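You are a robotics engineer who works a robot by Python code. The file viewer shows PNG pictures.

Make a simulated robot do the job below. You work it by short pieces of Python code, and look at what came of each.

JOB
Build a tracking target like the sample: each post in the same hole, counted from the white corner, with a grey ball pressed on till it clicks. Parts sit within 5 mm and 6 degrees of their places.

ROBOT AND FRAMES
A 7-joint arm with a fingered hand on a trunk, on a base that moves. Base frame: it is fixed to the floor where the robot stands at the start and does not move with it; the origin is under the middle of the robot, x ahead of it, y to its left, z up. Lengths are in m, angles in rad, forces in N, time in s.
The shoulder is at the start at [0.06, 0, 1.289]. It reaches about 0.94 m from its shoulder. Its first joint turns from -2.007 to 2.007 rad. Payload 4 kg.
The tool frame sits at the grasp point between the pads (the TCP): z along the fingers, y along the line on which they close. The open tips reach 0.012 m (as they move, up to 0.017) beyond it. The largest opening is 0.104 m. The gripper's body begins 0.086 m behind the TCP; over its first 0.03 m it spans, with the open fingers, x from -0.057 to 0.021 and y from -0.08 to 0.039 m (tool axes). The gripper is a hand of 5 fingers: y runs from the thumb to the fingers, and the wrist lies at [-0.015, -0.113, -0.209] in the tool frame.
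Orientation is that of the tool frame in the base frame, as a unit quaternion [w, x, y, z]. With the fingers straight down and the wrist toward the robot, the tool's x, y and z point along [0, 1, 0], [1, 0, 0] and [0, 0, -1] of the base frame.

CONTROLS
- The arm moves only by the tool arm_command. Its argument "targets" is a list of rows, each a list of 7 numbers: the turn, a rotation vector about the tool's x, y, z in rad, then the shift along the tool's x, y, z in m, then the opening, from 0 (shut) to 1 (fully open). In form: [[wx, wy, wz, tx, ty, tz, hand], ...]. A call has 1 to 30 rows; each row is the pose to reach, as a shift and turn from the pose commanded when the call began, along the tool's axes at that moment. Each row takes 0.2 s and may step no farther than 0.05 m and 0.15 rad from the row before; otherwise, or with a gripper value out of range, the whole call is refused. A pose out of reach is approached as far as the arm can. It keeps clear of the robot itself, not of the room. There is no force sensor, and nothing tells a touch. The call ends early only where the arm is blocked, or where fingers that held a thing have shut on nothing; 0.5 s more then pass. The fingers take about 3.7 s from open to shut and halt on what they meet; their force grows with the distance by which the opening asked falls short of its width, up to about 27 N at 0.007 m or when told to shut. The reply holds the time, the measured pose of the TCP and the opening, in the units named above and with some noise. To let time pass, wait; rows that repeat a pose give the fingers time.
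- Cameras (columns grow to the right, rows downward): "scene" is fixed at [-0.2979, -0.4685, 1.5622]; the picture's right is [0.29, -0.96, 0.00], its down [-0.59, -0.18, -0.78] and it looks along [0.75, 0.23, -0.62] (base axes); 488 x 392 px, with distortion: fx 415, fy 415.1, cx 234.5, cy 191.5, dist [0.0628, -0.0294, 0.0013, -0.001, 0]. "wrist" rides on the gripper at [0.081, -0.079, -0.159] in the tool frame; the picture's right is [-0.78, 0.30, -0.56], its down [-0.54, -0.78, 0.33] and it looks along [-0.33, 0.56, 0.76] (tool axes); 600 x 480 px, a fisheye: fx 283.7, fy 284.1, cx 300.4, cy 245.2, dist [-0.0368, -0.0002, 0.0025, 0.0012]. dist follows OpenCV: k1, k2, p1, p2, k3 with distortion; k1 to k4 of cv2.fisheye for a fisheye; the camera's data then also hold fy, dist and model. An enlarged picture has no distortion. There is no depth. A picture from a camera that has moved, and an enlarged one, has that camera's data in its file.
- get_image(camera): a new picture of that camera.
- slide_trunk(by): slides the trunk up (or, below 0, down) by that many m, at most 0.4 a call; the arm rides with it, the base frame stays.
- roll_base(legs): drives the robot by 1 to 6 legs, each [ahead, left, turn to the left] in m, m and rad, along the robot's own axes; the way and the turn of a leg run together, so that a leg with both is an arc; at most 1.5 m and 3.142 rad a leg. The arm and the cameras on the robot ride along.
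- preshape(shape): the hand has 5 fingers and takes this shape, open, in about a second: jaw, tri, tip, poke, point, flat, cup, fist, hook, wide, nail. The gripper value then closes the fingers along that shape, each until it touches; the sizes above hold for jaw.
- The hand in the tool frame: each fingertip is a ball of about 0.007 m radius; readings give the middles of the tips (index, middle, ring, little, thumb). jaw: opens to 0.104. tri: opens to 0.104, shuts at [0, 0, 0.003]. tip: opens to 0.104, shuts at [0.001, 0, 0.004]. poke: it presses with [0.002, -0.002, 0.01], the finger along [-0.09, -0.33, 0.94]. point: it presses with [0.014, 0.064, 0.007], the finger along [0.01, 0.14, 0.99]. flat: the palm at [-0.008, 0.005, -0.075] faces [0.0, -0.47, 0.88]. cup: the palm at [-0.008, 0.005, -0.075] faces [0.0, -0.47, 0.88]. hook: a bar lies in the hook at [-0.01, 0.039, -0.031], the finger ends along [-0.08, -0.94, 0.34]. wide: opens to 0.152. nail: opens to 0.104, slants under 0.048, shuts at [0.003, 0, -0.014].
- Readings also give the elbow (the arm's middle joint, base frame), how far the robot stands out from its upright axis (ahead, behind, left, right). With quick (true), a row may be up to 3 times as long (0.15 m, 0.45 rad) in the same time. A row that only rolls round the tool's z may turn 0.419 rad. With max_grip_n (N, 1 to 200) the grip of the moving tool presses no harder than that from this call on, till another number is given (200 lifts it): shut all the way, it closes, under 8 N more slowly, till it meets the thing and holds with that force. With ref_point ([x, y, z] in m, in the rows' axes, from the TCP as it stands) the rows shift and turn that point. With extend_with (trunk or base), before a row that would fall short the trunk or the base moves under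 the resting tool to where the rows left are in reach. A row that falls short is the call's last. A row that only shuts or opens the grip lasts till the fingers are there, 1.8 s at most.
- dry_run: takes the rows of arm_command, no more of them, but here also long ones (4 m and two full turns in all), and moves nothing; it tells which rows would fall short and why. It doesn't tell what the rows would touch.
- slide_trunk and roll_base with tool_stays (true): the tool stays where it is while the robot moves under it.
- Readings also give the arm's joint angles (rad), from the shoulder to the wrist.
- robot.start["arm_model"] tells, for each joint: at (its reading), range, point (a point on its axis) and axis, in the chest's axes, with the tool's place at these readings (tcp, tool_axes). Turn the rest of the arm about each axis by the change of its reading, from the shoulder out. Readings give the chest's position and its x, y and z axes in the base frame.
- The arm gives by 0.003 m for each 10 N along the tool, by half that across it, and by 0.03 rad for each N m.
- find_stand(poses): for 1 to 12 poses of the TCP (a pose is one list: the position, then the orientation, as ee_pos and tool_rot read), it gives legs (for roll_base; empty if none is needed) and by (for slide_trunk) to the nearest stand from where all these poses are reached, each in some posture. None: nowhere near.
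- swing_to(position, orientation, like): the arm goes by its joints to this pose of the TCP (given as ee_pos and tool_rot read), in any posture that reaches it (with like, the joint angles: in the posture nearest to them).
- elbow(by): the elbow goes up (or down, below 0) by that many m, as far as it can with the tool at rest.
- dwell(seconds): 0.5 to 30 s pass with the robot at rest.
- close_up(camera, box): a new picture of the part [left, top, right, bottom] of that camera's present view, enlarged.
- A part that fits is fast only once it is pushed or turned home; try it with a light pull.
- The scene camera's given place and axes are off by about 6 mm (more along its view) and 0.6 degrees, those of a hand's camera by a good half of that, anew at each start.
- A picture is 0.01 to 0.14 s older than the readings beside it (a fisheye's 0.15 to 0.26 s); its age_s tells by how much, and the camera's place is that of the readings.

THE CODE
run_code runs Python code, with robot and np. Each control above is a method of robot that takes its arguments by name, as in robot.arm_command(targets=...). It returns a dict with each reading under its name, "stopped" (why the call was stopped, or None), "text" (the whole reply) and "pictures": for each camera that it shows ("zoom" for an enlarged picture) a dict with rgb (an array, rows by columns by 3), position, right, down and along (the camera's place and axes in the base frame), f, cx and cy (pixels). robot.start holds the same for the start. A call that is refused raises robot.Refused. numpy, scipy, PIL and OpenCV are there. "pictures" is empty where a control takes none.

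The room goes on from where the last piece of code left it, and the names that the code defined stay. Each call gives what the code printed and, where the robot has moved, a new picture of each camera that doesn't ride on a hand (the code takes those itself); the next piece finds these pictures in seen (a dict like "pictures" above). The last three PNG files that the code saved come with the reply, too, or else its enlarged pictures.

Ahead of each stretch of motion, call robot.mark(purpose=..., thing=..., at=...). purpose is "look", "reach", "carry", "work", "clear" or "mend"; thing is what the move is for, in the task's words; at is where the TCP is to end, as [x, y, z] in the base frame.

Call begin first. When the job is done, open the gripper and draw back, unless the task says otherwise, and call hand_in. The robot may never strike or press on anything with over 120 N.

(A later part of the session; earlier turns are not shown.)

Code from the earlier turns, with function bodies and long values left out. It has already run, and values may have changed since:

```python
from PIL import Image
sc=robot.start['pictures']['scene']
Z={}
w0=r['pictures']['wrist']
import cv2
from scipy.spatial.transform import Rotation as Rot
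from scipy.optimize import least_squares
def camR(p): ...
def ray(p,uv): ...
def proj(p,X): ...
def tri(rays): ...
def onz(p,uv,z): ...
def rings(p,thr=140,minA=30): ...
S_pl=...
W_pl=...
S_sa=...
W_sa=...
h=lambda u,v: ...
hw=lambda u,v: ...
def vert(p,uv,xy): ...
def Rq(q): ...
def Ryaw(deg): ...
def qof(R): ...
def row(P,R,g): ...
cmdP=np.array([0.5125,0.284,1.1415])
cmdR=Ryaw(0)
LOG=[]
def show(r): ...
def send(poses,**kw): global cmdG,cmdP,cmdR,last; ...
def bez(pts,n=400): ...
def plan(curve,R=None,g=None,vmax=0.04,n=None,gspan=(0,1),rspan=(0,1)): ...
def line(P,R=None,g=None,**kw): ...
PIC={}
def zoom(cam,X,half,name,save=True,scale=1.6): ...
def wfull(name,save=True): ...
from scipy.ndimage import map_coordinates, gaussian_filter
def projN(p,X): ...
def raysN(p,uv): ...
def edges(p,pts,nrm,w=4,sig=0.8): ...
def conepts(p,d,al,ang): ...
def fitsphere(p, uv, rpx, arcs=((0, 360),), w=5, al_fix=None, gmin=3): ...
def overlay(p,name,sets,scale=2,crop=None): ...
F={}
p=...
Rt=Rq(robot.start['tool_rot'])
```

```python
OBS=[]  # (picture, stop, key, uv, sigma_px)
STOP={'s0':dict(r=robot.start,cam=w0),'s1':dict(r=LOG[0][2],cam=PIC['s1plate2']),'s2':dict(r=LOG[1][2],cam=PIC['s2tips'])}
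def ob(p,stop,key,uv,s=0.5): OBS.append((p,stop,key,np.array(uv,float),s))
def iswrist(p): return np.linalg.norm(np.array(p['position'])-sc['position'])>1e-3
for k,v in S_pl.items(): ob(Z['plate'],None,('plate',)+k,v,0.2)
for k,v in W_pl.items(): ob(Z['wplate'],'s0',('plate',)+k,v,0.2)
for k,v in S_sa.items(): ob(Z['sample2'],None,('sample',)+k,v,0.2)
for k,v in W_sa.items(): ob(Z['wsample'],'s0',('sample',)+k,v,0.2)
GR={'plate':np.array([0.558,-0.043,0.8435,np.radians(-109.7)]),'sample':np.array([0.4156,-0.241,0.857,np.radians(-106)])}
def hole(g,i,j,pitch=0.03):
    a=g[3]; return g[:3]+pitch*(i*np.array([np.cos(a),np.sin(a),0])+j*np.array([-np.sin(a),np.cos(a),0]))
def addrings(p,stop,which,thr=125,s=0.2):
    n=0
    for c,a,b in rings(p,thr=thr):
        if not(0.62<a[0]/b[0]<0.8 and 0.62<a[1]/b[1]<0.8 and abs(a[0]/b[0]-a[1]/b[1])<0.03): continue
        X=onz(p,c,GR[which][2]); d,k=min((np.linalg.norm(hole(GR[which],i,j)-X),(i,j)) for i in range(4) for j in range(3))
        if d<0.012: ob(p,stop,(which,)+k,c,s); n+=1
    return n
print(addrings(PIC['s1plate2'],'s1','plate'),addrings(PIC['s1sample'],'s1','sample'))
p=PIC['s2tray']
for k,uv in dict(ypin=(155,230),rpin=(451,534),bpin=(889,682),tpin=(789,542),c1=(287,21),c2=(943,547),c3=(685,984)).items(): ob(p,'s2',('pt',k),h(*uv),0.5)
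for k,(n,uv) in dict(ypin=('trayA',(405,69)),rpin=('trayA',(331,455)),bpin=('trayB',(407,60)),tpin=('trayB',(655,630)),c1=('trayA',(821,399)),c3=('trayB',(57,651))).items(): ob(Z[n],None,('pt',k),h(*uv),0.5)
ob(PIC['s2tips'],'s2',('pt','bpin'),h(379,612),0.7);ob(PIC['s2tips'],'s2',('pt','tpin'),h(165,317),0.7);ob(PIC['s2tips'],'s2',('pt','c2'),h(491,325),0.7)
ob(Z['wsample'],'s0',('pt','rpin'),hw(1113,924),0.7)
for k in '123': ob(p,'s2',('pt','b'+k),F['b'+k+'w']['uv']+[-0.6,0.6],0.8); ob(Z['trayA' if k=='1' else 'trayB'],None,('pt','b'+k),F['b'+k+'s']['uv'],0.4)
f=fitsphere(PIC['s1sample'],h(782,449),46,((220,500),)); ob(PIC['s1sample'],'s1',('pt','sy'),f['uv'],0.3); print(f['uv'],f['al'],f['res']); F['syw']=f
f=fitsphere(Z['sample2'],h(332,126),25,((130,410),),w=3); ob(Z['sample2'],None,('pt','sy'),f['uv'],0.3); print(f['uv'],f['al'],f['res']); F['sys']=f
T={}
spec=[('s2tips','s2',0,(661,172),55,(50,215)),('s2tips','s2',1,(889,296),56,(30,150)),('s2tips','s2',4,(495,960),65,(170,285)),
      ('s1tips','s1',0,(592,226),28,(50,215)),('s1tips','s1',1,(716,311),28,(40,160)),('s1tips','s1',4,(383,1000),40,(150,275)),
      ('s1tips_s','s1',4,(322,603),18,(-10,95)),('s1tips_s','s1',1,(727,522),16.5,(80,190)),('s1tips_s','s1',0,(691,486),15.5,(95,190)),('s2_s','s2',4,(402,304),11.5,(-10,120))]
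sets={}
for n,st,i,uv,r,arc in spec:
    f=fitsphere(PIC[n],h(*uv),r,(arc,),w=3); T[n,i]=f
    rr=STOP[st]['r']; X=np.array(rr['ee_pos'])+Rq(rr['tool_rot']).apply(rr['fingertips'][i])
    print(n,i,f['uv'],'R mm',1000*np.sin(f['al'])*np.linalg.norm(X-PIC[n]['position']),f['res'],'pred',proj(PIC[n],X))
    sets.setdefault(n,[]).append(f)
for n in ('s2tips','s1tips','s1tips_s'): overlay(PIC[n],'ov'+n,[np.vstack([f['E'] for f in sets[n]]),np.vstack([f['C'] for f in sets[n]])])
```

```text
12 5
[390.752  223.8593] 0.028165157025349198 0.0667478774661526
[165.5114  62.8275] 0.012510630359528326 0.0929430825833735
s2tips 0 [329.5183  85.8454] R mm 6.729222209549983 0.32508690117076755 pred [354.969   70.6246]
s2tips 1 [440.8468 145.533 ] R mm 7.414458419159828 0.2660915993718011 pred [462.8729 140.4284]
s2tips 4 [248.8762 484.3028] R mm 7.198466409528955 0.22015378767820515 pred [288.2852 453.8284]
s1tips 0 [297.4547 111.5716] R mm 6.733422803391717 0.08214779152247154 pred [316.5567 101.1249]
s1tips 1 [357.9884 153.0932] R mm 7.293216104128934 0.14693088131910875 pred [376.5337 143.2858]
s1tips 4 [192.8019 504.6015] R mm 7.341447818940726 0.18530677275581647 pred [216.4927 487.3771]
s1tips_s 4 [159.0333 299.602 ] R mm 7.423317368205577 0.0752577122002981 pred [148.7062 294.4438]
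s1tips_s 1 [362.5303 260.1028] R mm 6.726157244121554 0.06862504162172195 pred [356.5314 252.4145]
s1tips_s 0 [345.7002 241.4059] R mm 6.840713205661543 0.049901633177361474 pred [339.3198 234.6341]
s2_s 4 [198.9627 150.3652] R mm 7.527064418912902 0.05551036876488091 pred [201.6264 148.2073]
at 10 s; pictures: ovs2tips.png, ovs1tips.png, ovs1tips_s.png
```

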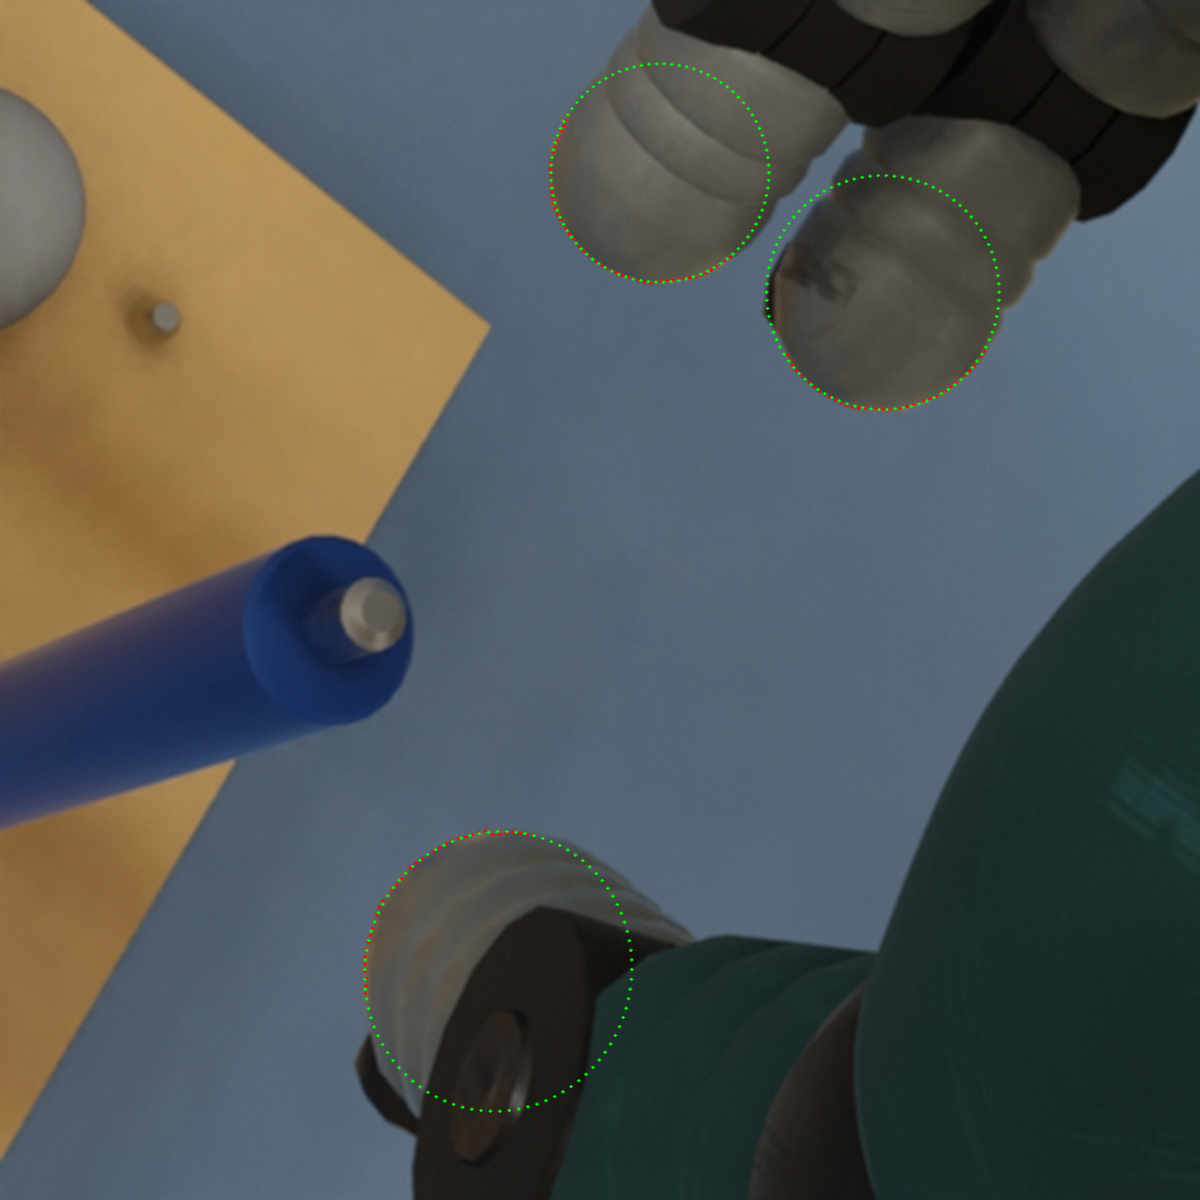

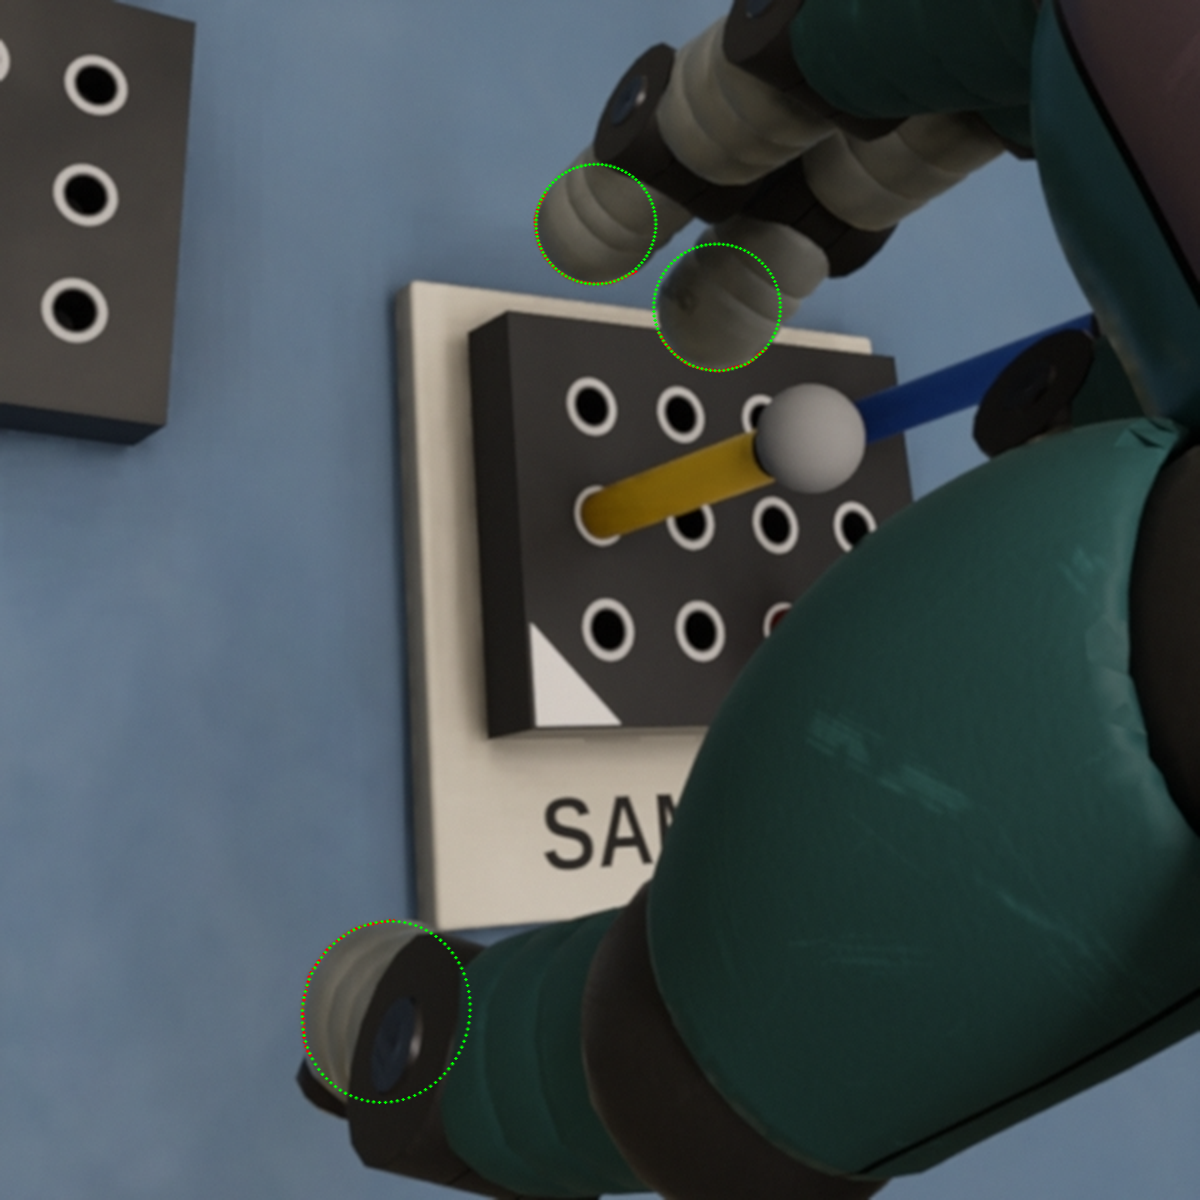

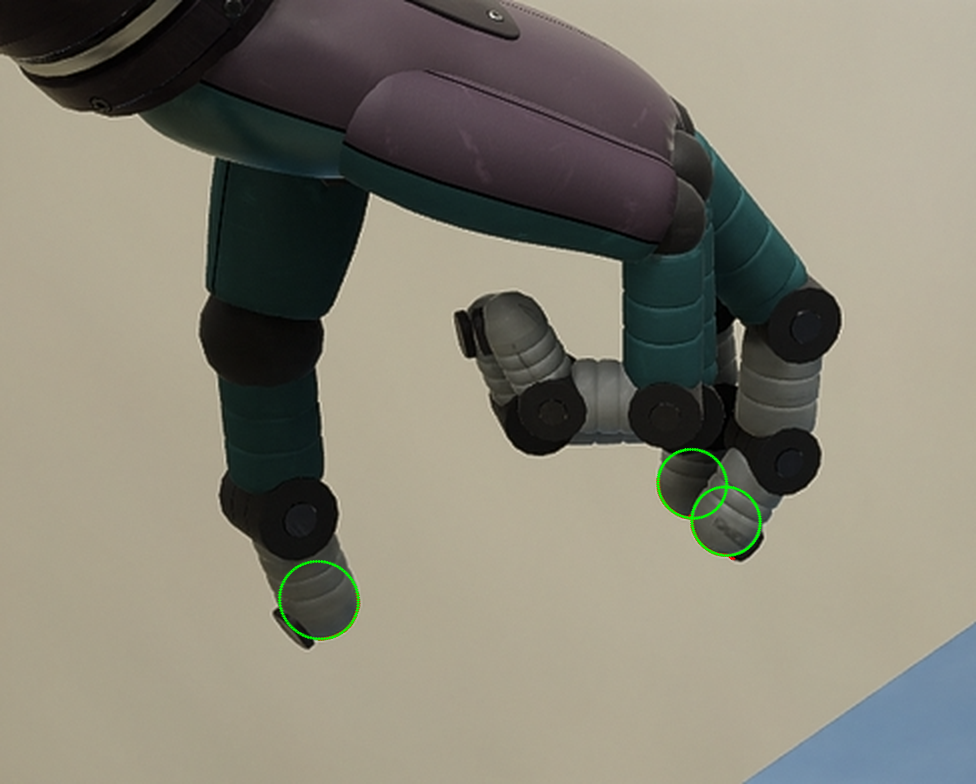

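```python
for n,st,i,uv,r,arc in spec:
    p=PIC[n]; dist=np.linalg.norm(np.array(STOP[st]['r']['ee_pos'])-p['position'])
    ob(p,st,('tip',i),T[n,i]['uv'],0.0005*p['f']/dist)
G0R=Rot.from_matrix(np.array([[-0.7758,0.2956,-0.5574],[-0.5353,-0.7761,0.3334],[-0.334,0.557,0.7604]]).T); G0p=np.array([0.0808,-0.0778,-0.1574])
PT0={}
def BA(verbose=True,sp=0.0003,sr=0.0007):
    global CAL
    stops=list(STOP); pts=sorted({o[2][1] for o in OBS if o[2][0]=='pt'}); grids=sorted({o[2][0] for o in OBS if o[2][0] in GR})
    for k in pts:
        if k not in PT0: PT0[k]=tri([ray(o[0],o[3]) for o in OBS if o[2]==('pt',k)])[0]
    x0=np.concatenate([np.zeros(18),[0.03],np.zeros(6*len(stops))]+[GR[g] for g in grids]+[PT0[k] for k in pts])
    Rs=Rot.from_matrix(camR(sc)); Rg={s:Rot.from_matrix(camR(STOP[s]['cam'])) for s in stops}; Rr={s:Rq(STOP[s]['r']['tool_rot']) for s in stops}
    def unpack(x):
        C=dict(scene=(sc['position']+x[0:3],Rs*Rot.from_rotvec(x[3:6])),D=x[6:12],Gp=G0p+x[12:15],GR=G0R*Rot.from_rotvec(x[15:18]),pitch=x[18],cam={},tool={},n={})
        i=19
        for s in stops:
            n=x[i:i+6]; i+=6; C['n'][s]=n
            P=STOP[s]['cam']['position']+n[:3]; R=Rg[s]*Rot.from_rotvec(n[3:])
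            Rt=R*C['GR'].inv(); C['tool'][s]=(P-Rt.apply(C['Gp']),Rt)
            C['cam'][s]=(P+R.apply(x[6:9]),R*Rot.from_rotvec(x[9:12]))
        for g in grids: C[g]=x[i:i+4]; i+=4
        C['pt']={k:x[i+3*j:i+3*j+3] for j,k in enumerate(pts)}
        return C
    def res(x,detail=False):
        C=unpack(x); out=[x[0:3]/0.006,x[3:6]/0.01,x[6:9]/0.0035,x[9:12]/0.006,x[12:15]/0.002,x[15:18]/0.005,[(x[18]-0.03)/0.0003]]
        for s in stops:
            n=C['n'][s]; P,R=C['tool'][s]
            out+=[n[:3]/sp,n[3:]/sr,(P-STOP[s]['r']['ee_pos'])/0.0006,(R*Rr[s].inv()).as_rotvec()/0.002]
        M={s:(C['cam'][s][0],C['cam'][s][1].as_matrix()) for s in stops}; Ms=(C['scene'][0],C['scene'][1].as_matrix()); det=[]
        for p,st,key,uv,sg in OBS:
            if key[0]=='pt': X=C['pt'][key[1]]
            elif key[0]=='tip': X=C['tool'][st][0]+C['tool'][st][1].apply(STOP[st]['r']['fingertips'][key[1]])
            else: X=hole(C[key[0]],key[1],key[2],C['pitch'])
            P,R=M[st] if iswrist(p) else Ms; c=(X-P)@R
            e=np.array([p['cx']+p['f']*c[0]/c[2],p['cy']+p['f']*c[1]/c[2]])-uv
            out.append(e/sg); det.append((st,iswrist(p),key,e/sg,e*c[2]/p['f']*1000))
        return det if detail else np.concatenate(out)
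    s=least_squares(res,x0,loss='soft_l1',f_scale=2,x_scale=0.001); CAL=unpack(s.x)
    sd=np.sqrt(np.diag(np.linalg.inv(s.jac.T@s.jac)))
    if verbose:
        print('cost',s.cost,len(s.fun)); print('scene',s.x[:6],sd[:6]);print('wrist',s.x[6:12],sd[6:12]);print('G',CAL['Gp'],'pitch',s.x[18],sd[18])
        for k in stops: print(k,'n',CAL['n'][k],'tool',CAL['tool'][k][0])
        for g in grids: print(g,CAL[g],np.degrees(CAL[g][3]))
        for k,v in CAL['pt'].items(): print(k,v)
        for d in res(s.x,True):
            if np.abs(d[3]).max()>2 or d[2][0]=='tip': print('  res',d)
BA()
```

```text
. 0.] tool [0.513  0.2848 1.1416]
s1 n [0. 0. 0. 0. 0. 0.] tool [ 0.4298 -0.0589  1.1163]
s2 n [0. 0. 0. 0. 0. 0.] tool [ 0.2624 -0.5576  0.9967]
plate [ 0.558  -0.043   0.8435 -1.9146] -109.7
sample [ 0.4156 -0.241   0.857  -1.85  ] -106.0
b1 [ 0.3762 -0.6127  0.8454]
b2 [ 0.3297 -0.615   0.8479]
b3 [ 0.2873 -0.6125  0.8494]
bpin [ 0.2633 -0.561   0.9492]
c1 [ 0.4127 -0.6545  0.8307]
c2 [ 0.3355 -0.4737  1.1547]
c3 [ 0.2328 -0.5328  0.8373]
rpin [ 0.3189 -0.5633  0.8932]
sy [ 0.4458 -0.2518  0.9431]
tpin [ 0.2612 -0.6201  0.8397]
ypin [ 0.3842 -0.5683  0.9141]
  res (None, np.False_, ('plate', 3, 0), array([-39.0056,  -3.7253]), array([-3.5125, -0.3355]))
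  res (None, np.False_, ('plate', 2, 0), array([-39.911 ,  -3.9632]), array([-3.6382, -0.3613]))
  res (None, np.False_, ('plate', 3, 1), array([-38.2719,  -5.6368]), array([-3.5033, -0.516 ]))
  res (None, np.False_, ('plate', 1, 0), array([-40.8495,  -3.8693]), array([-3.769, -0.357]))
  res (None, np.False_, ('plate', 2, 1), array([-39.1497,  -5.7358]), array([-3.6269, -0.5314]))
  res (None, np.False_, ('plate', 3, 2), array([-37.401 ,  -7.3248]), array([-3.4791, -0.6814]))
  res (None, np.False_, ('plate', 0, 0), array([-41.8526,  -4.0316]), array([-3.9078, -0.3764]))
  res (None, np.False_, ('plate', 1, 1), array([-40.0502,  -5.5718]), array([-3.7547, -0.5224]))
  res (None, np.False_, ('plate', 2, 2), array([-38.3437,  -7.4071]), array([-3.6092, -0.6972]))
  res (None, np.False_, ('plate', 0, 1), array([-41.0481,  -5.7037]), array([-3.8936, -0.541 ]))
  res (None, np.False_, ('plate', 1, 2), array([-39.3832,  -7.3681]), array([-3.7506, -0.7017]))
  res (None, np.False_, ('plate', 0, 2), array([-40.207 ,  -7.3235]), array([-3.8736, -0.7055]))
  res ('s0', np.True_, ('plate', 3, 0), array([-11.3817, -72.6537]), array([-0.7819, -4.991 ]))
  res ('s0', np.True_, ('plate', 2, 0), array([ -8.6122, -71.5424]), array([-0.5876, -4.881 ]))
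  res ('s0', np.True_, ('plate', 3, 1), array([-12.944 , -66.0035]), array([-0.9193, -4.6878]))
  res ('s0', np.True_, ('plate', 1, 0), array([ -5.7391, -70.2435]), array([-0.3888, -4.7593]))
  res ('s0', np.True_, ('plate', 2, 1), array([-10.3034, -64.555 ]), array([-0.7269, -4.5545]))
  res ('s0', np.True_, ('plate', 3, 2), array([-14.2576, -59.4637]), array([-1.0458, -4.3617]))
  res ('s0', np.True_, ('plate', 0, 0), array([ -2.8953, -68.844 ]), array([-0.1948, -4.6321]))
  res ('s0', np.True_, ('plate', 1, 1), array([ -7.6428, -63.2907]), array([-0.5356, -4.4355]))
  res ('s0', np.True_, ('plate', 2, 2), array([-11.8894, -58.2444]), array([-0.8665, -4.2448]))
  res (None, np.False_, ('sample', 3, 0), array([-31.9986,  -1.4493]), array([-3.101 , -0.1405]))
  res (None, np.False_, ('sample', 3, 1), array([-29.7463,  -2.8508]), array([-2.9404, -0.2818]))
  res (None, np.False_, ('sample', 1, 0), array([-33.092 ,  -2.7007]), array([-3.2902, -0.2685]))
  res (None, np.False_, ('sample', 2, 1), array([-31.0573,  -3.6103]), array([-3.109 , -0.3614]))
  res (None, np.False_, ('sample', 0, 0), array([-34.0252,  -3.3494]), array([-3.4258, -0.3372]))
  res (None, np.False_, ('sample', 2, 2), array([-28.863 ,  -5.0375]), array([-2.9453, -0.514 ]))
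  res (None, np.False_, ('sample', 0, 2), array([-30.8163,  -6.2564]), array([-3.2221, -0.6542]))
  res ('s0', np.True_, ('sample', 1, 0), array([ -3.6651, -34.2938]), array([-0.4661, -4.3613]))
  res ('s0', np.True_, ('sample', 3, 1), array([ -5.9265, -28.2749]), array([-0.7946, -3.7909]))
  res ('s0', np.True_, ('sample', 0, 0), array([ -2.7336, -35.6652]), array([-0.3443, -4.4925]))
  res ('s0', np.True_, ('sample', 2, 1), array([ -5.2126, -29.4795]), array([-0.6926, -3.9167]))
  res ('s0', np.True_, ('sample', 1, 2), array([ -4.0871, -27.1374]), array([-0.5564, -3.6942]))
  res ('s0', np.True_, ('sample', 0, 2), array([ -3.361 , -28.3955]), array([-0.4535, -3.831 ]))
  res ('s1', np.True_, ('plate', 3, 0), array([26.545 ,  5.7169]), array([1.7906, 0.3856]))
  res ('s1', np.True_, ('plate', 2, 0), array([33.1376,  6.1714]), array([2.1589, 0.4021]))
  res ('s1', np.True_, ('plate', 1, 0), array([40.7715,  6.7781]), array([2.5624, 0.426 ]))
  res ('s1', np.True_, ('plate', 0, 0), array([49.4719,  7.4633]), array([2.9952, 0.4519]))
  res ('s1', np.True_, ('plate', 3, 1), array([25.122 , 11.3372]), array([1.7376, 0.7841]))
  res ('s1', np.True_, ('plate', 2, 1), array([31.5879, 12.1662]), array([2.112 , 0.8135]))
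  res ('s1', np.True_, ('plate', 1, 1), array([38.7909, 13.1976]), array([2.5043, 0.852 ]))
  res ('s1', np.True_, ('plate', 0, 1), array([47.2049, 14.3975]), array([2.9388, 0.8963]))
  res ('s1', np.True_, ('plate', 3, 2), array([23.8029, 16.7403]), array([1.6871, 1.1865]))
  res ('s1', np.True_, ('plate', 2, 2), array([30.0449, 17.9669]), array([2.0603, 1.232 ]))
  res ('s1', np.True_, ('plate', 1, 2), array([37.0311, 19.3789]), array([2.4541, 1.2842]))
  res ('s1', np.True_, ('plate', 0, 2), array([45.1769, 20.8326]), array([2.8898, 1.3326]))
  res ('s1', np.True_, ('sample', 1, 0), array([17.3034,  6.2821]), array([1.1098, 0.4029]))
  res ('s1', np.True_, ('sample', 0, 0), array([20.85  ,  4.2427]), array([1.2947, 0.2634]))
  res ('s1', np.True_, ('sample', 2, 1), array([13.646 , 12.4262]), array([0.9212, 0.8388]))
  res ('s1', np.True_, ('sample', 1, 2), array([17.734, 15.106]), array([1.1843, 1.0088]))
  res ('s1', np.True_, ('sample', 0, 2), array([21.1699, 13.4277]), array([1.3705, 0.8693]))
  res ('s2', np.True_, ('pt', 'ypin'), array([ 3.4637, -6.9467]), array([ 0.5063, -1.0155]))
  res ('s2', np.True_, ('pt', 'rpin'), array([31.7546,  4.6416]), array([5.2893, 0.7731]))
  res ('s2', np.True_, ('pt', 'bpin'), array([ 3.3463, -6.8187]), array([ 0.4954, -1.0095]))
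  res ('s2', np.True_, ('pt', 'tpin'), array([ 1.6238, -2.1148]), array([ 0.3654, -0.4759]))
  res ('s2', np.True_, ('pt', 'c3'), array([ 4.6071, -9.2142]), array([ 0.9144, -1.8288]))
  res (None, np.False_, ('pt', 'ypin'), array([-6.9042,  1.7461]), array([-1.1267,  0.285 ]))
  res (None, np.False_, ('pt', 'rpin'), array([-11.7996,  -8.1347]), array([-1.8505, -1.2757]))
  res (None, np.False_, ('pt', 'bpin'), array([-13.3998,   1.8596]), array([-1.9097,  0.265 ]))
  res (None, np.False_, ('pt', 'tpin'), array([-6.9769,  1.17  ]), array([-1.0618,  0.1781]))
  res (None, np.False_, ('pt', 'c3'), array([-12.51  ,  -1.1265]), array([-1.9044, -0.1715]))
  res ('s2', np.True_, ('pt', 'bpin'), array([ 2.6214, -7.687 ]), array([ 0.2545, -0.7462]))
  res ('s2', np.True_, ('pt', 'tpin'), array([ 0.3402, -3.3146]), array([ 0.0502, -0.489 ]))
  res ('s0', np.True_, ('pt', 'rpin'), array([ -4.7118, -14.0393]), array([-2.183 , -6.5044]))
  res (None, np.False_, ('pt', 'b1'), array([-3.9846,  1.0967]), array([-0.5357,  0.1474]))
  res (None, np.False_, ('pt', 'b2'), array([-4.4964,  1.0491]), array([-0.5786,  0.135 ]))
  res (None, np.False_, ('pt', 'b3'), array([-5.6524,  1.044 ]), array([-0.7008,  0.1294]))
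  res ('s1', np.True_, ('pt', 'sy'), array([  7.1819, -10.9591]), array([ 0.5977, -0.9121]))
  res (None, np.False_, ('pt', 'sy'), array([-5.3411,  5.2   ]), array([-0.7804,  0.7598]))
  res ('s2', np.True_, ('tip', 0), array([ 7.7943, -3.291 ]), array([ 4.0904, -1.7271]))
  res ('s2', np.True_, ('tip', 1), array([ 7.0174, -0.9113]), array([ 3.797 , -0.4931]))
  res ('s2', np.True_, ('tip', 4), array([11.3408, -6.6984]), array([ 5.2394, -3.0946]))
  res ('s1', np.True_, ('tip', 0), array([ 7.5056, -3.4365]), array([ 4.1494, -1.8999]))
  res ('s1', np.True_, ('tip', 1), array([ 7.1871, -3.2217]), array([ 4.0758, -1.827 ]))
  res ('s1', np.True_, ('tip', 4), array([ 9.4381, -6.5313]), array([ 4.1313, -2.8589]))
  res ('s1', np.False_, ('tip', 4), array([-8.111 , -2.6474]), array([-3.8614, -1.2603]))
  res ('s1', np.False_, ('tip', 1), array([-4.6197, -4.6473]), array([-2.265 , -2.2786]))
  res ('s1', np.False_, ('tip', 0), array([-4.9322, -3.9787]), array([-2.4504, -1.9767]))
  res ('s2', np.False_, ('tip', 4), array([ 3.7534, -2.7522]), array([ 1.7687, -1.2969]))
at 10 s; pictures: none, as the robot has not moved
```

```python
ob(Z['tray'],None,('pt','c2'),(320,347.5),1.5); PT0.clear()
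BA()
```

```text
cost 29.907042372271583 229
scene [-0.0033 -0.0025  0.0015  0.0032 -0.0028 -0.005 ] [0.0009 0.001  0.001  0.0009 0.0011 0.0007]
wrist [ 0.0044 -0.0018  0.0056 -0.0025 -0.0022 -0.0019] [0.0005 0.0005 0.0005 0.0008 0.0009 0.001 ]
G [ 0.0806 -0.0779 -0.1574] pitch 0.029947836213926354 2.5749226369033568e-05
s0 n [ 0.     -0.0002  0.0001 -0.0001  0.0004  0.0007] tool [0.5131 0.2847 1.1418]
s1 n [ 0.      0.0001 -0.0002 -0.0002 -0.0004 -0.0017] tool [ 0.43   -0.0587  1.1161]
s2 n [ 0.0001 -0.0001  0.      0.0002 -0.      0.0004] tool [ 0.2627 -0.5577  0.9967]
plate [ 0.5573 -0.0449  0.8463 -1.9115] -109.518464571618
sample [ 0.4168 -0.2431  0.8583 -1.8436] -105.6299052629324
b1 [ 0.3708 -0.6117  0.8557]
b2 [ 0.3261 -0.6146  0.8565]
b3 [ 0.2849 -0.6127  0.8566]
bpin [ 0.262  -0.5628  0.9546]
c1 [ 0.4059 -0.6522  0.8423]
c2 [ 0.2265 -0.6443  0.8426]
c3 [ 0.2314 -0.5349  0.8429]
rpin [ 0.3199 -0.5655  0.8945]
sy [ 0.4456 -0.2513  0.9467]
tpin [ 0.2595 -0.6208  0.8465]
ypin [ 0.3778 -0.5679  0.9245]
  res ('s2', np.True_, ('tip', 0), array([-0.3958, -0.2092]), array([-0.202 , -0.1068]))
  res ('s2', np.True_, ('tip', 1), array([-0.2332,  2.5477]), array([-0.1228,  1.3418]))
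  res ('s2', np.True_, ('tip', 4), array([ 1.2341, -0.2599]), array([ 0.5527, -0.1164]))
  res ('s1', np.True_, ('tip', 0), array([ 0.0789, -1.2541]), array([ 0.0425, -0.6751]))
  res ('s1', np.True_, ('tip', 1), array([ 0.5824, -0.6175]), array([ 0.3218, -0.3412]))
  res ('s1', np.True_, ('tip', 4), array([-1.8939,  1.6136]), array([-0.8024,  0.6836]))
  res ('s1', np.False_, ('tip', 4), array([-2.0068,  0.3852]), array([-0.961 ,  0.1845]))
  res ('s1', np.False_, ('tip', 1), array([ 0.6186, -0.5672]), array([ 0.305 , -0.2797]))
  res ('s1', np.False_, ('tip', 0), array([0.4555, 0.1725]), array([0.2276, 0.0862]))
  res ('s2', np.False_, ('tip', 4), array([2.3126, 0.7012]), array([1.0943, 0.3318]))
at 10 s; pictures: none, as the robot has not moved
```

```python
def cor(p,stop=None):
    q=dict(p)
    if iswrist(p):
        if stop in CAL['cam']: P,R=CAL['cam'][stop]
        else:
            R=Rot.from_matrix(camR(p)); P=p['position']+R.apply(CAL['D'][:3]); R=R*Rot.from_rotvec(CAL['D'][3:])
    else: P,R=CAL['scene']
    M=R.as_matrix(); q.update(position=P,right=M[:,0],down=M[:,1],along=M[:,2]); return q
def toolof(p):
    Rt=Rot.from_matrix(camR(p))*CAL['GR'].inv(); return p['position']-Rt.apply(CAL['Gp']),Rt
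def cyl_sil(p,A,B,r,n=40):
    a=(B-A)/np.linalg.norm(B-A); C=A+np.linspace(0,1,n)[:,None]*(B-A)
    v=p['position']-A; v=v-a*(v@a); D=np.linalg.norm(v); v/=D; s=np.cross(a,v); k=r/D
    return [projN(p,C+r*(k*v+sg*np.sqrt(1-k*k)*s)) for sg in (1,-1)]
def fitcyl(views,A,B,r=0.006,ws=(7,4,2.5),name=None):
    # views: (picture,(t0,t1)) ; A,B ends whose z stay fixed
    A=np.array(A,float);B=np.array(B,float); x=np.r_[A[:2],B[:2],r]
    for w in ws:
        A[:2],B[:2]=x[:2],x[2:4]; data=[];EE=[]
        for p,(t0,t1) in views:
            L,Rr=cyl_sil(p,A+t0*(B-A),A+t1*(B-A),x[4]); n=L-Rr; n/=np.linalg.norm(n,axis=1)[:,None]; es=[]
            wpx=max(2.5,w*np.linalg.norm(L-Rr,axis=1).mean()/30)
            for S in (L,Rr):
                E,g=edges(p,S,n,wpx); H,W=p['rgb'].shape[:2]; ok=(g>3)&(E[:,0]>2)&(E[:,0]<W-3)&(E[:,1]>2)&(E[:,1]<H-3)
                if ok.any(): data.append((p['position'],raysN(p,E[ok]))); es.append(E[ok])
            EE.append(np.vstack(es))
        def f(x):
            a=np.r_[x[:2],A[2]];b=np.r_[x[2:4],B[2]];u=(b-a)/np.linalg.norm(b-a);o=[]
            for O,D in data:
                m=np.cross(D,u); m/=np.linalg.norm(m,axis=1)[:,None]; o.append((np.abs(m@(a-O))-x[4])*1000)
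            return np.concatenate(o)
        s=least_squares(f,x,loss='cauchy',f_scale=0.15,x_scale=0.001); x=s.x
    A[:2],B[:2]=x[:2],x[2:4]
    if name:
        for i,(p,_) in enumerate(views): overlay(p,f'{name}{i}',[EE[i],np.vstack(cyl_sil(p,A,B,x[4],25)+[projN(p,circ(A,B-A,x[4])),projN(p,circ(B,B-A,x[4]))])])
    u=(B-A)/np.linalg.norm(B-A)
    print('A',A,'B',B,'r',round(x[4],5),'tilt deg',np.degrees(u[:2]).round(2),'res',np.median(np.abs(s.fun)).round(3))
    return A,B
def circ(C,a,r,ang=np.radians(np.arange(0,360,10.))):
    a=np.array(a,float)/np.linalg.norm(a); e1=np.array([1.,0,0])-a*a[0]; e1/=np.linalg.norm(e1); e2=np.cross(a,e1)
    return C+r*(np.cos(ang)[:,None]*e1+np.sin(ang)[:,None]*e2)
pw=cor(PIC['s2tray'],'s2'); POST={}
for k,pic,t in (('bpin','trayB',(0.05,0.95)),('ypin','trayA',(0.05,0.95))):
    P=CAL['pt'][k]; POST[k]=fitcyl([(pw,(0.05,0.95)),(cor(Z[pic]),t)],[P[0],P[1],0.8427],P-[0,0,0.007],name='ovb' if k=='bpin' else None)
for s,i in (('s1',0),('s2',1)):
    P,R=CAL['tool'][s]; print(P-LOG[i][0],np.degrees((R*LOG[i][1].inv()).as_rotvec()))
P,R=CAL['tool']['s0'];print(P-np.array([0.5125,0.284,1.1415]),np.degrees((R*Ryaw(0).inv()).as_rotvec()))
for k in '123': print('ballR',np.sin(F['b'+k+'s']['al'])*np.linalg.norm(CAL['pt']['b'+k]-CAL['scene'][0]))
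print(np.sin(F['syw']['al'])*np.linalg.norm(CAL['pt']['sy']-CAL['cam']['s1'][0]))
```

```text
A [ 0.262  -0.563   0.8427] B [ 0.2623 -0.5629  0.9476] r 0.00631 tilt deg [0.15 0.04] res 0.049
A [ 0.3778 -0.5682  0.8427] B [ 0.3779 -0.5681  0.9175] r 0.00634 tilt deg [0.07 0.07] res 0.033
[-0.      0.0013  0.0011] [-0.051   0.0727 -0.0333]
[0.0007 0.0003 0.0017] [ 0.3604 -0.1029  0.2584]
[0.0006 0.0007 0.0003] [-0.1181  0.0944 -0.0357]
ballR 0.012505503779713637
ballR 0.012464618591803794
ballR 0.012468690057716917
0.012433176109191889
at 10 s; pictures: ovb0.png, ovb1.png
```

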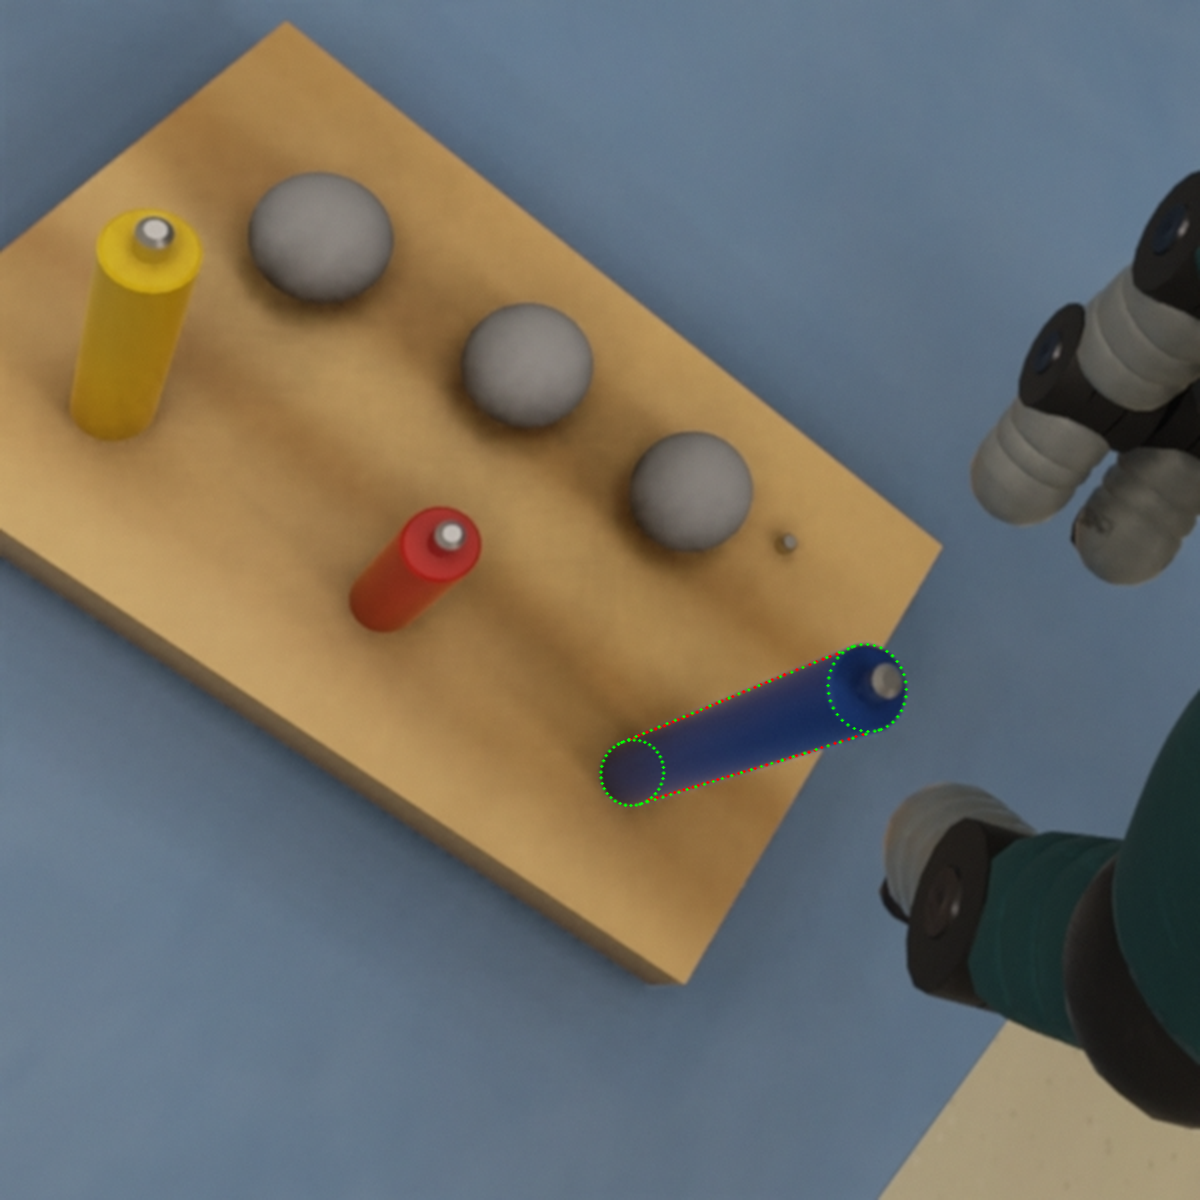

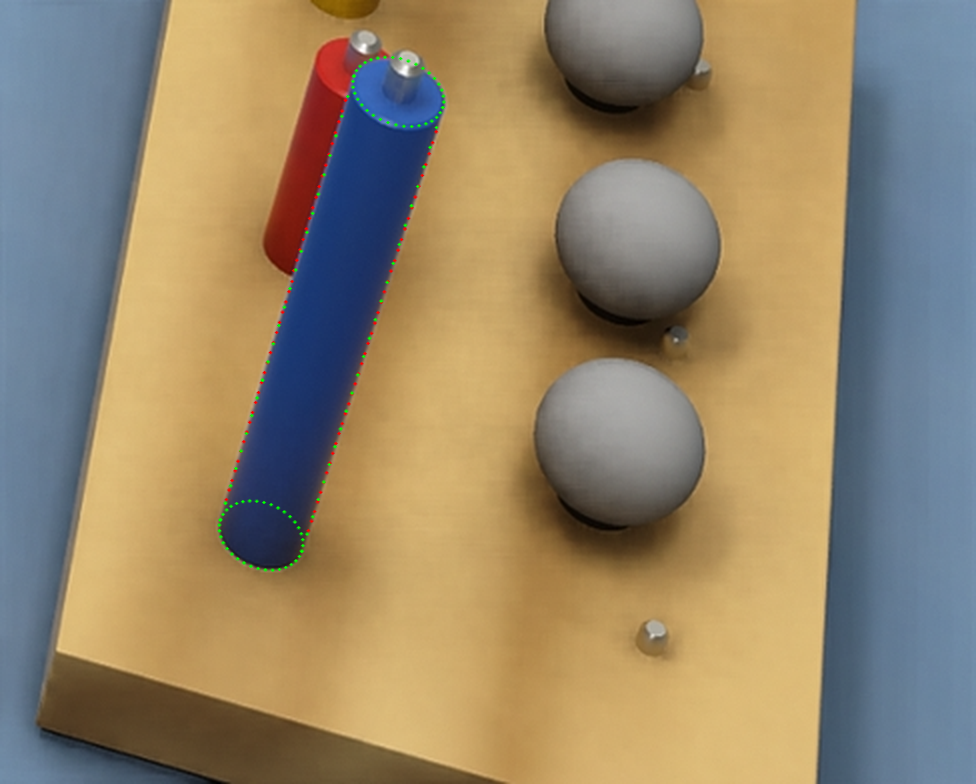

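```python
robot.mark(purpose='reach',thing='blue post',at=[0.2616,-0.5613,0.926])
r=send(plan(bez([cmdP,[0.2616,-0.5613,0.975],[0.2616,-0.5613,0.96],[0.2616,-0.5613,0.926]]),None,0.2,vmax=0.018))
pw=zoom('wrist',cmdP+[0,0,-0.02],60,'s3w'); ps=zoom('scene',cmdP+[0,0,-0.025],40,'s3s')
P,R=toolof(pw); print(P,P-cmdP,np.degrees((R*cmdR.inv()).as_rotvec()))
print('post in tool',R.inv().apply(np.array([0.2622,-0.5629,0.923])-P))
q=cor(pw); overlay(q,'s3w',[np.vstack(cyl_sil(q,*POST['bpin'],0.0063)),projN(q,CAL['pt']['bpin']),projN(q,P+R.apply(np.array(r['fingertips'])))])
```

```text
t 11.5 stopped None pos [0.261, -0.562, 0.9276] cmd [ 0.2616 -0.5613  0.926 ] rot err(deg,base) [ 0.35 -0.21  0.16] w 0.0211
  tips [[0.0087, 0.018, 0.0041], [-0.0091, 0.0179, 0.0045], [-0.0257, -0.0073, -0.0547], [-0.0362, -0.008, -0.062], [0.0001, -0.0175, 0.0032]]
  joints [1.349, 1.126, 0.208, 1.524, 1.08, -0.316, -0.995] chest [0.0007, -0.0021, 1.2892]
[ 0.2612 -0.5631  0.9283] [-0.0004 -0.0018  0.0023] [ 0.3964 -0.1358  0.1386]
post in tool [ 0.001  -0.0001  0.0053]
at 12 s; pictures: scene, s3s.png, s3w.png
```

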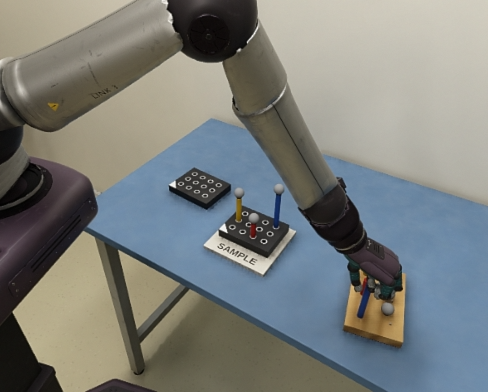

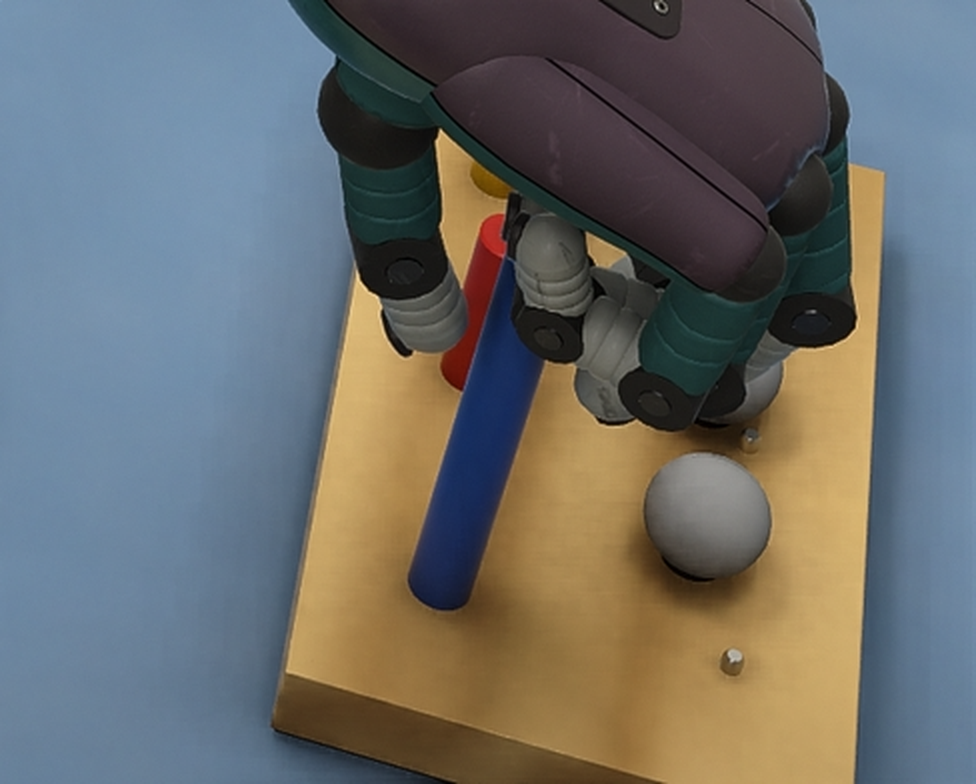

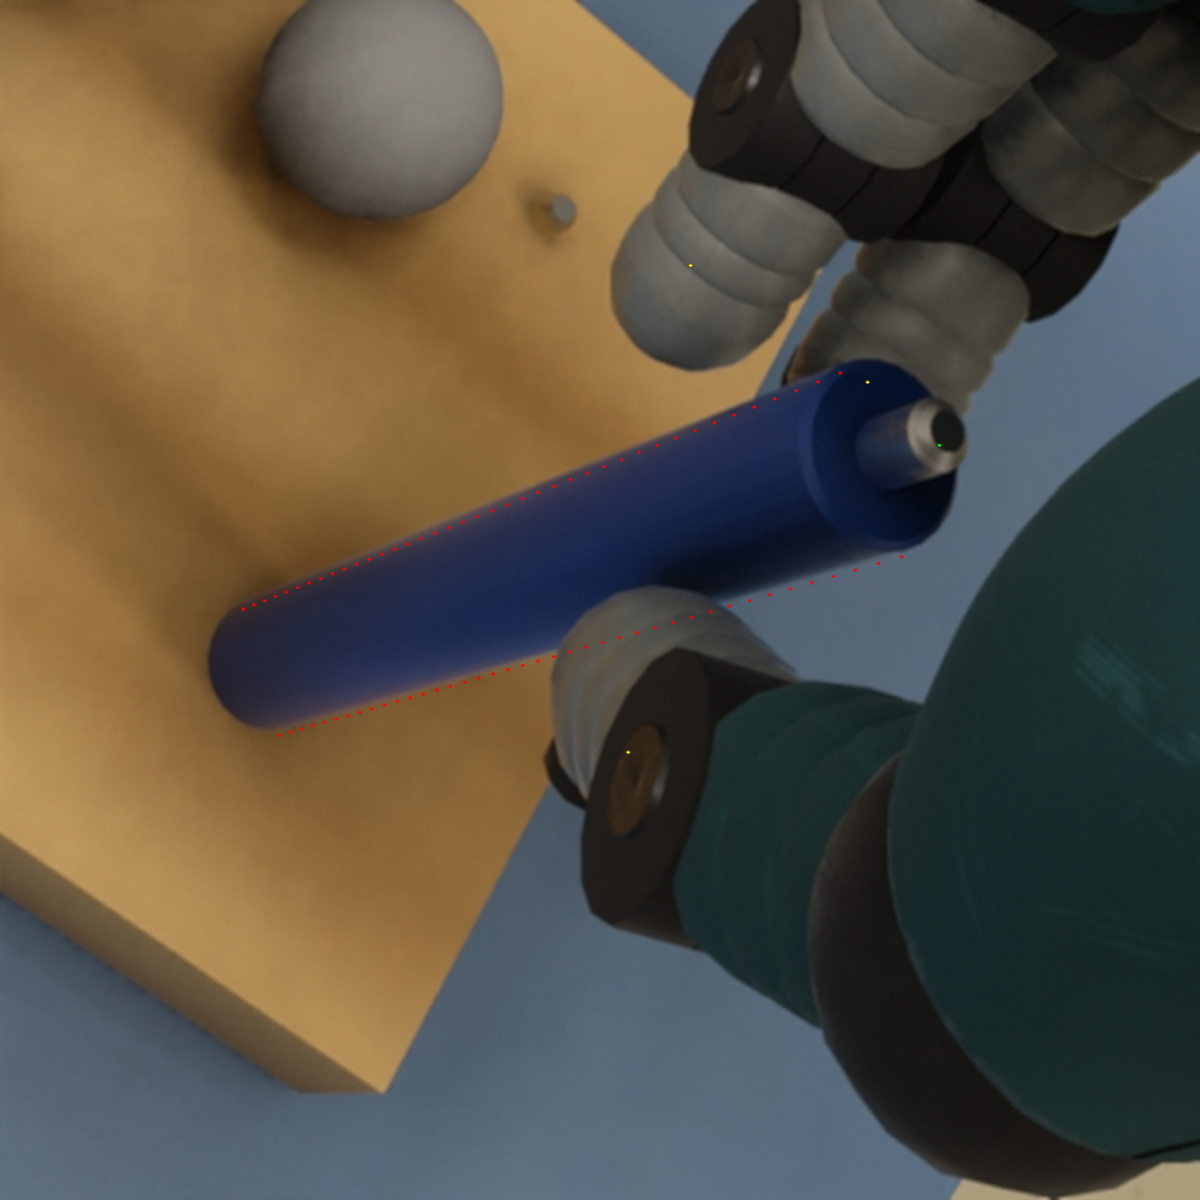

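```python
pw2=zoom('wrist',cmdP+[0,0,-0.02],60,'s3w2')
P,R=toolof(pw2); print(P,P-cmdP,np.degrees((R*cmdR.inv()).as_rotvec()))
q=cor(pw2); overlay(q,'s3w2',[np.vstack(cyl_sil(q,*POST['bpin'],0.0063)),projN(q,np.array(list(CAL['pt'].values()))),projN(q,P+R.apply(np.array(r['fingertips'])))])
pw3=zoom('wrist',[0.33,-0.575,0.875],100,'s3w3')
q=cor(pw3); overlay(q,'s3w3',[np.vstack(cyl_sil(q,*POST['bpin'],0.0063)),projN(q,np.array(list(CAL['pt'].values())))])
```

```text
[ 0.2612 -0.5631  0.9283] [-0.0004 -0.0018  0.0023] [ 0.3964 -0.1358  0.1386]
at 12 s; pictures: s3w2.png, s3w3.png
```

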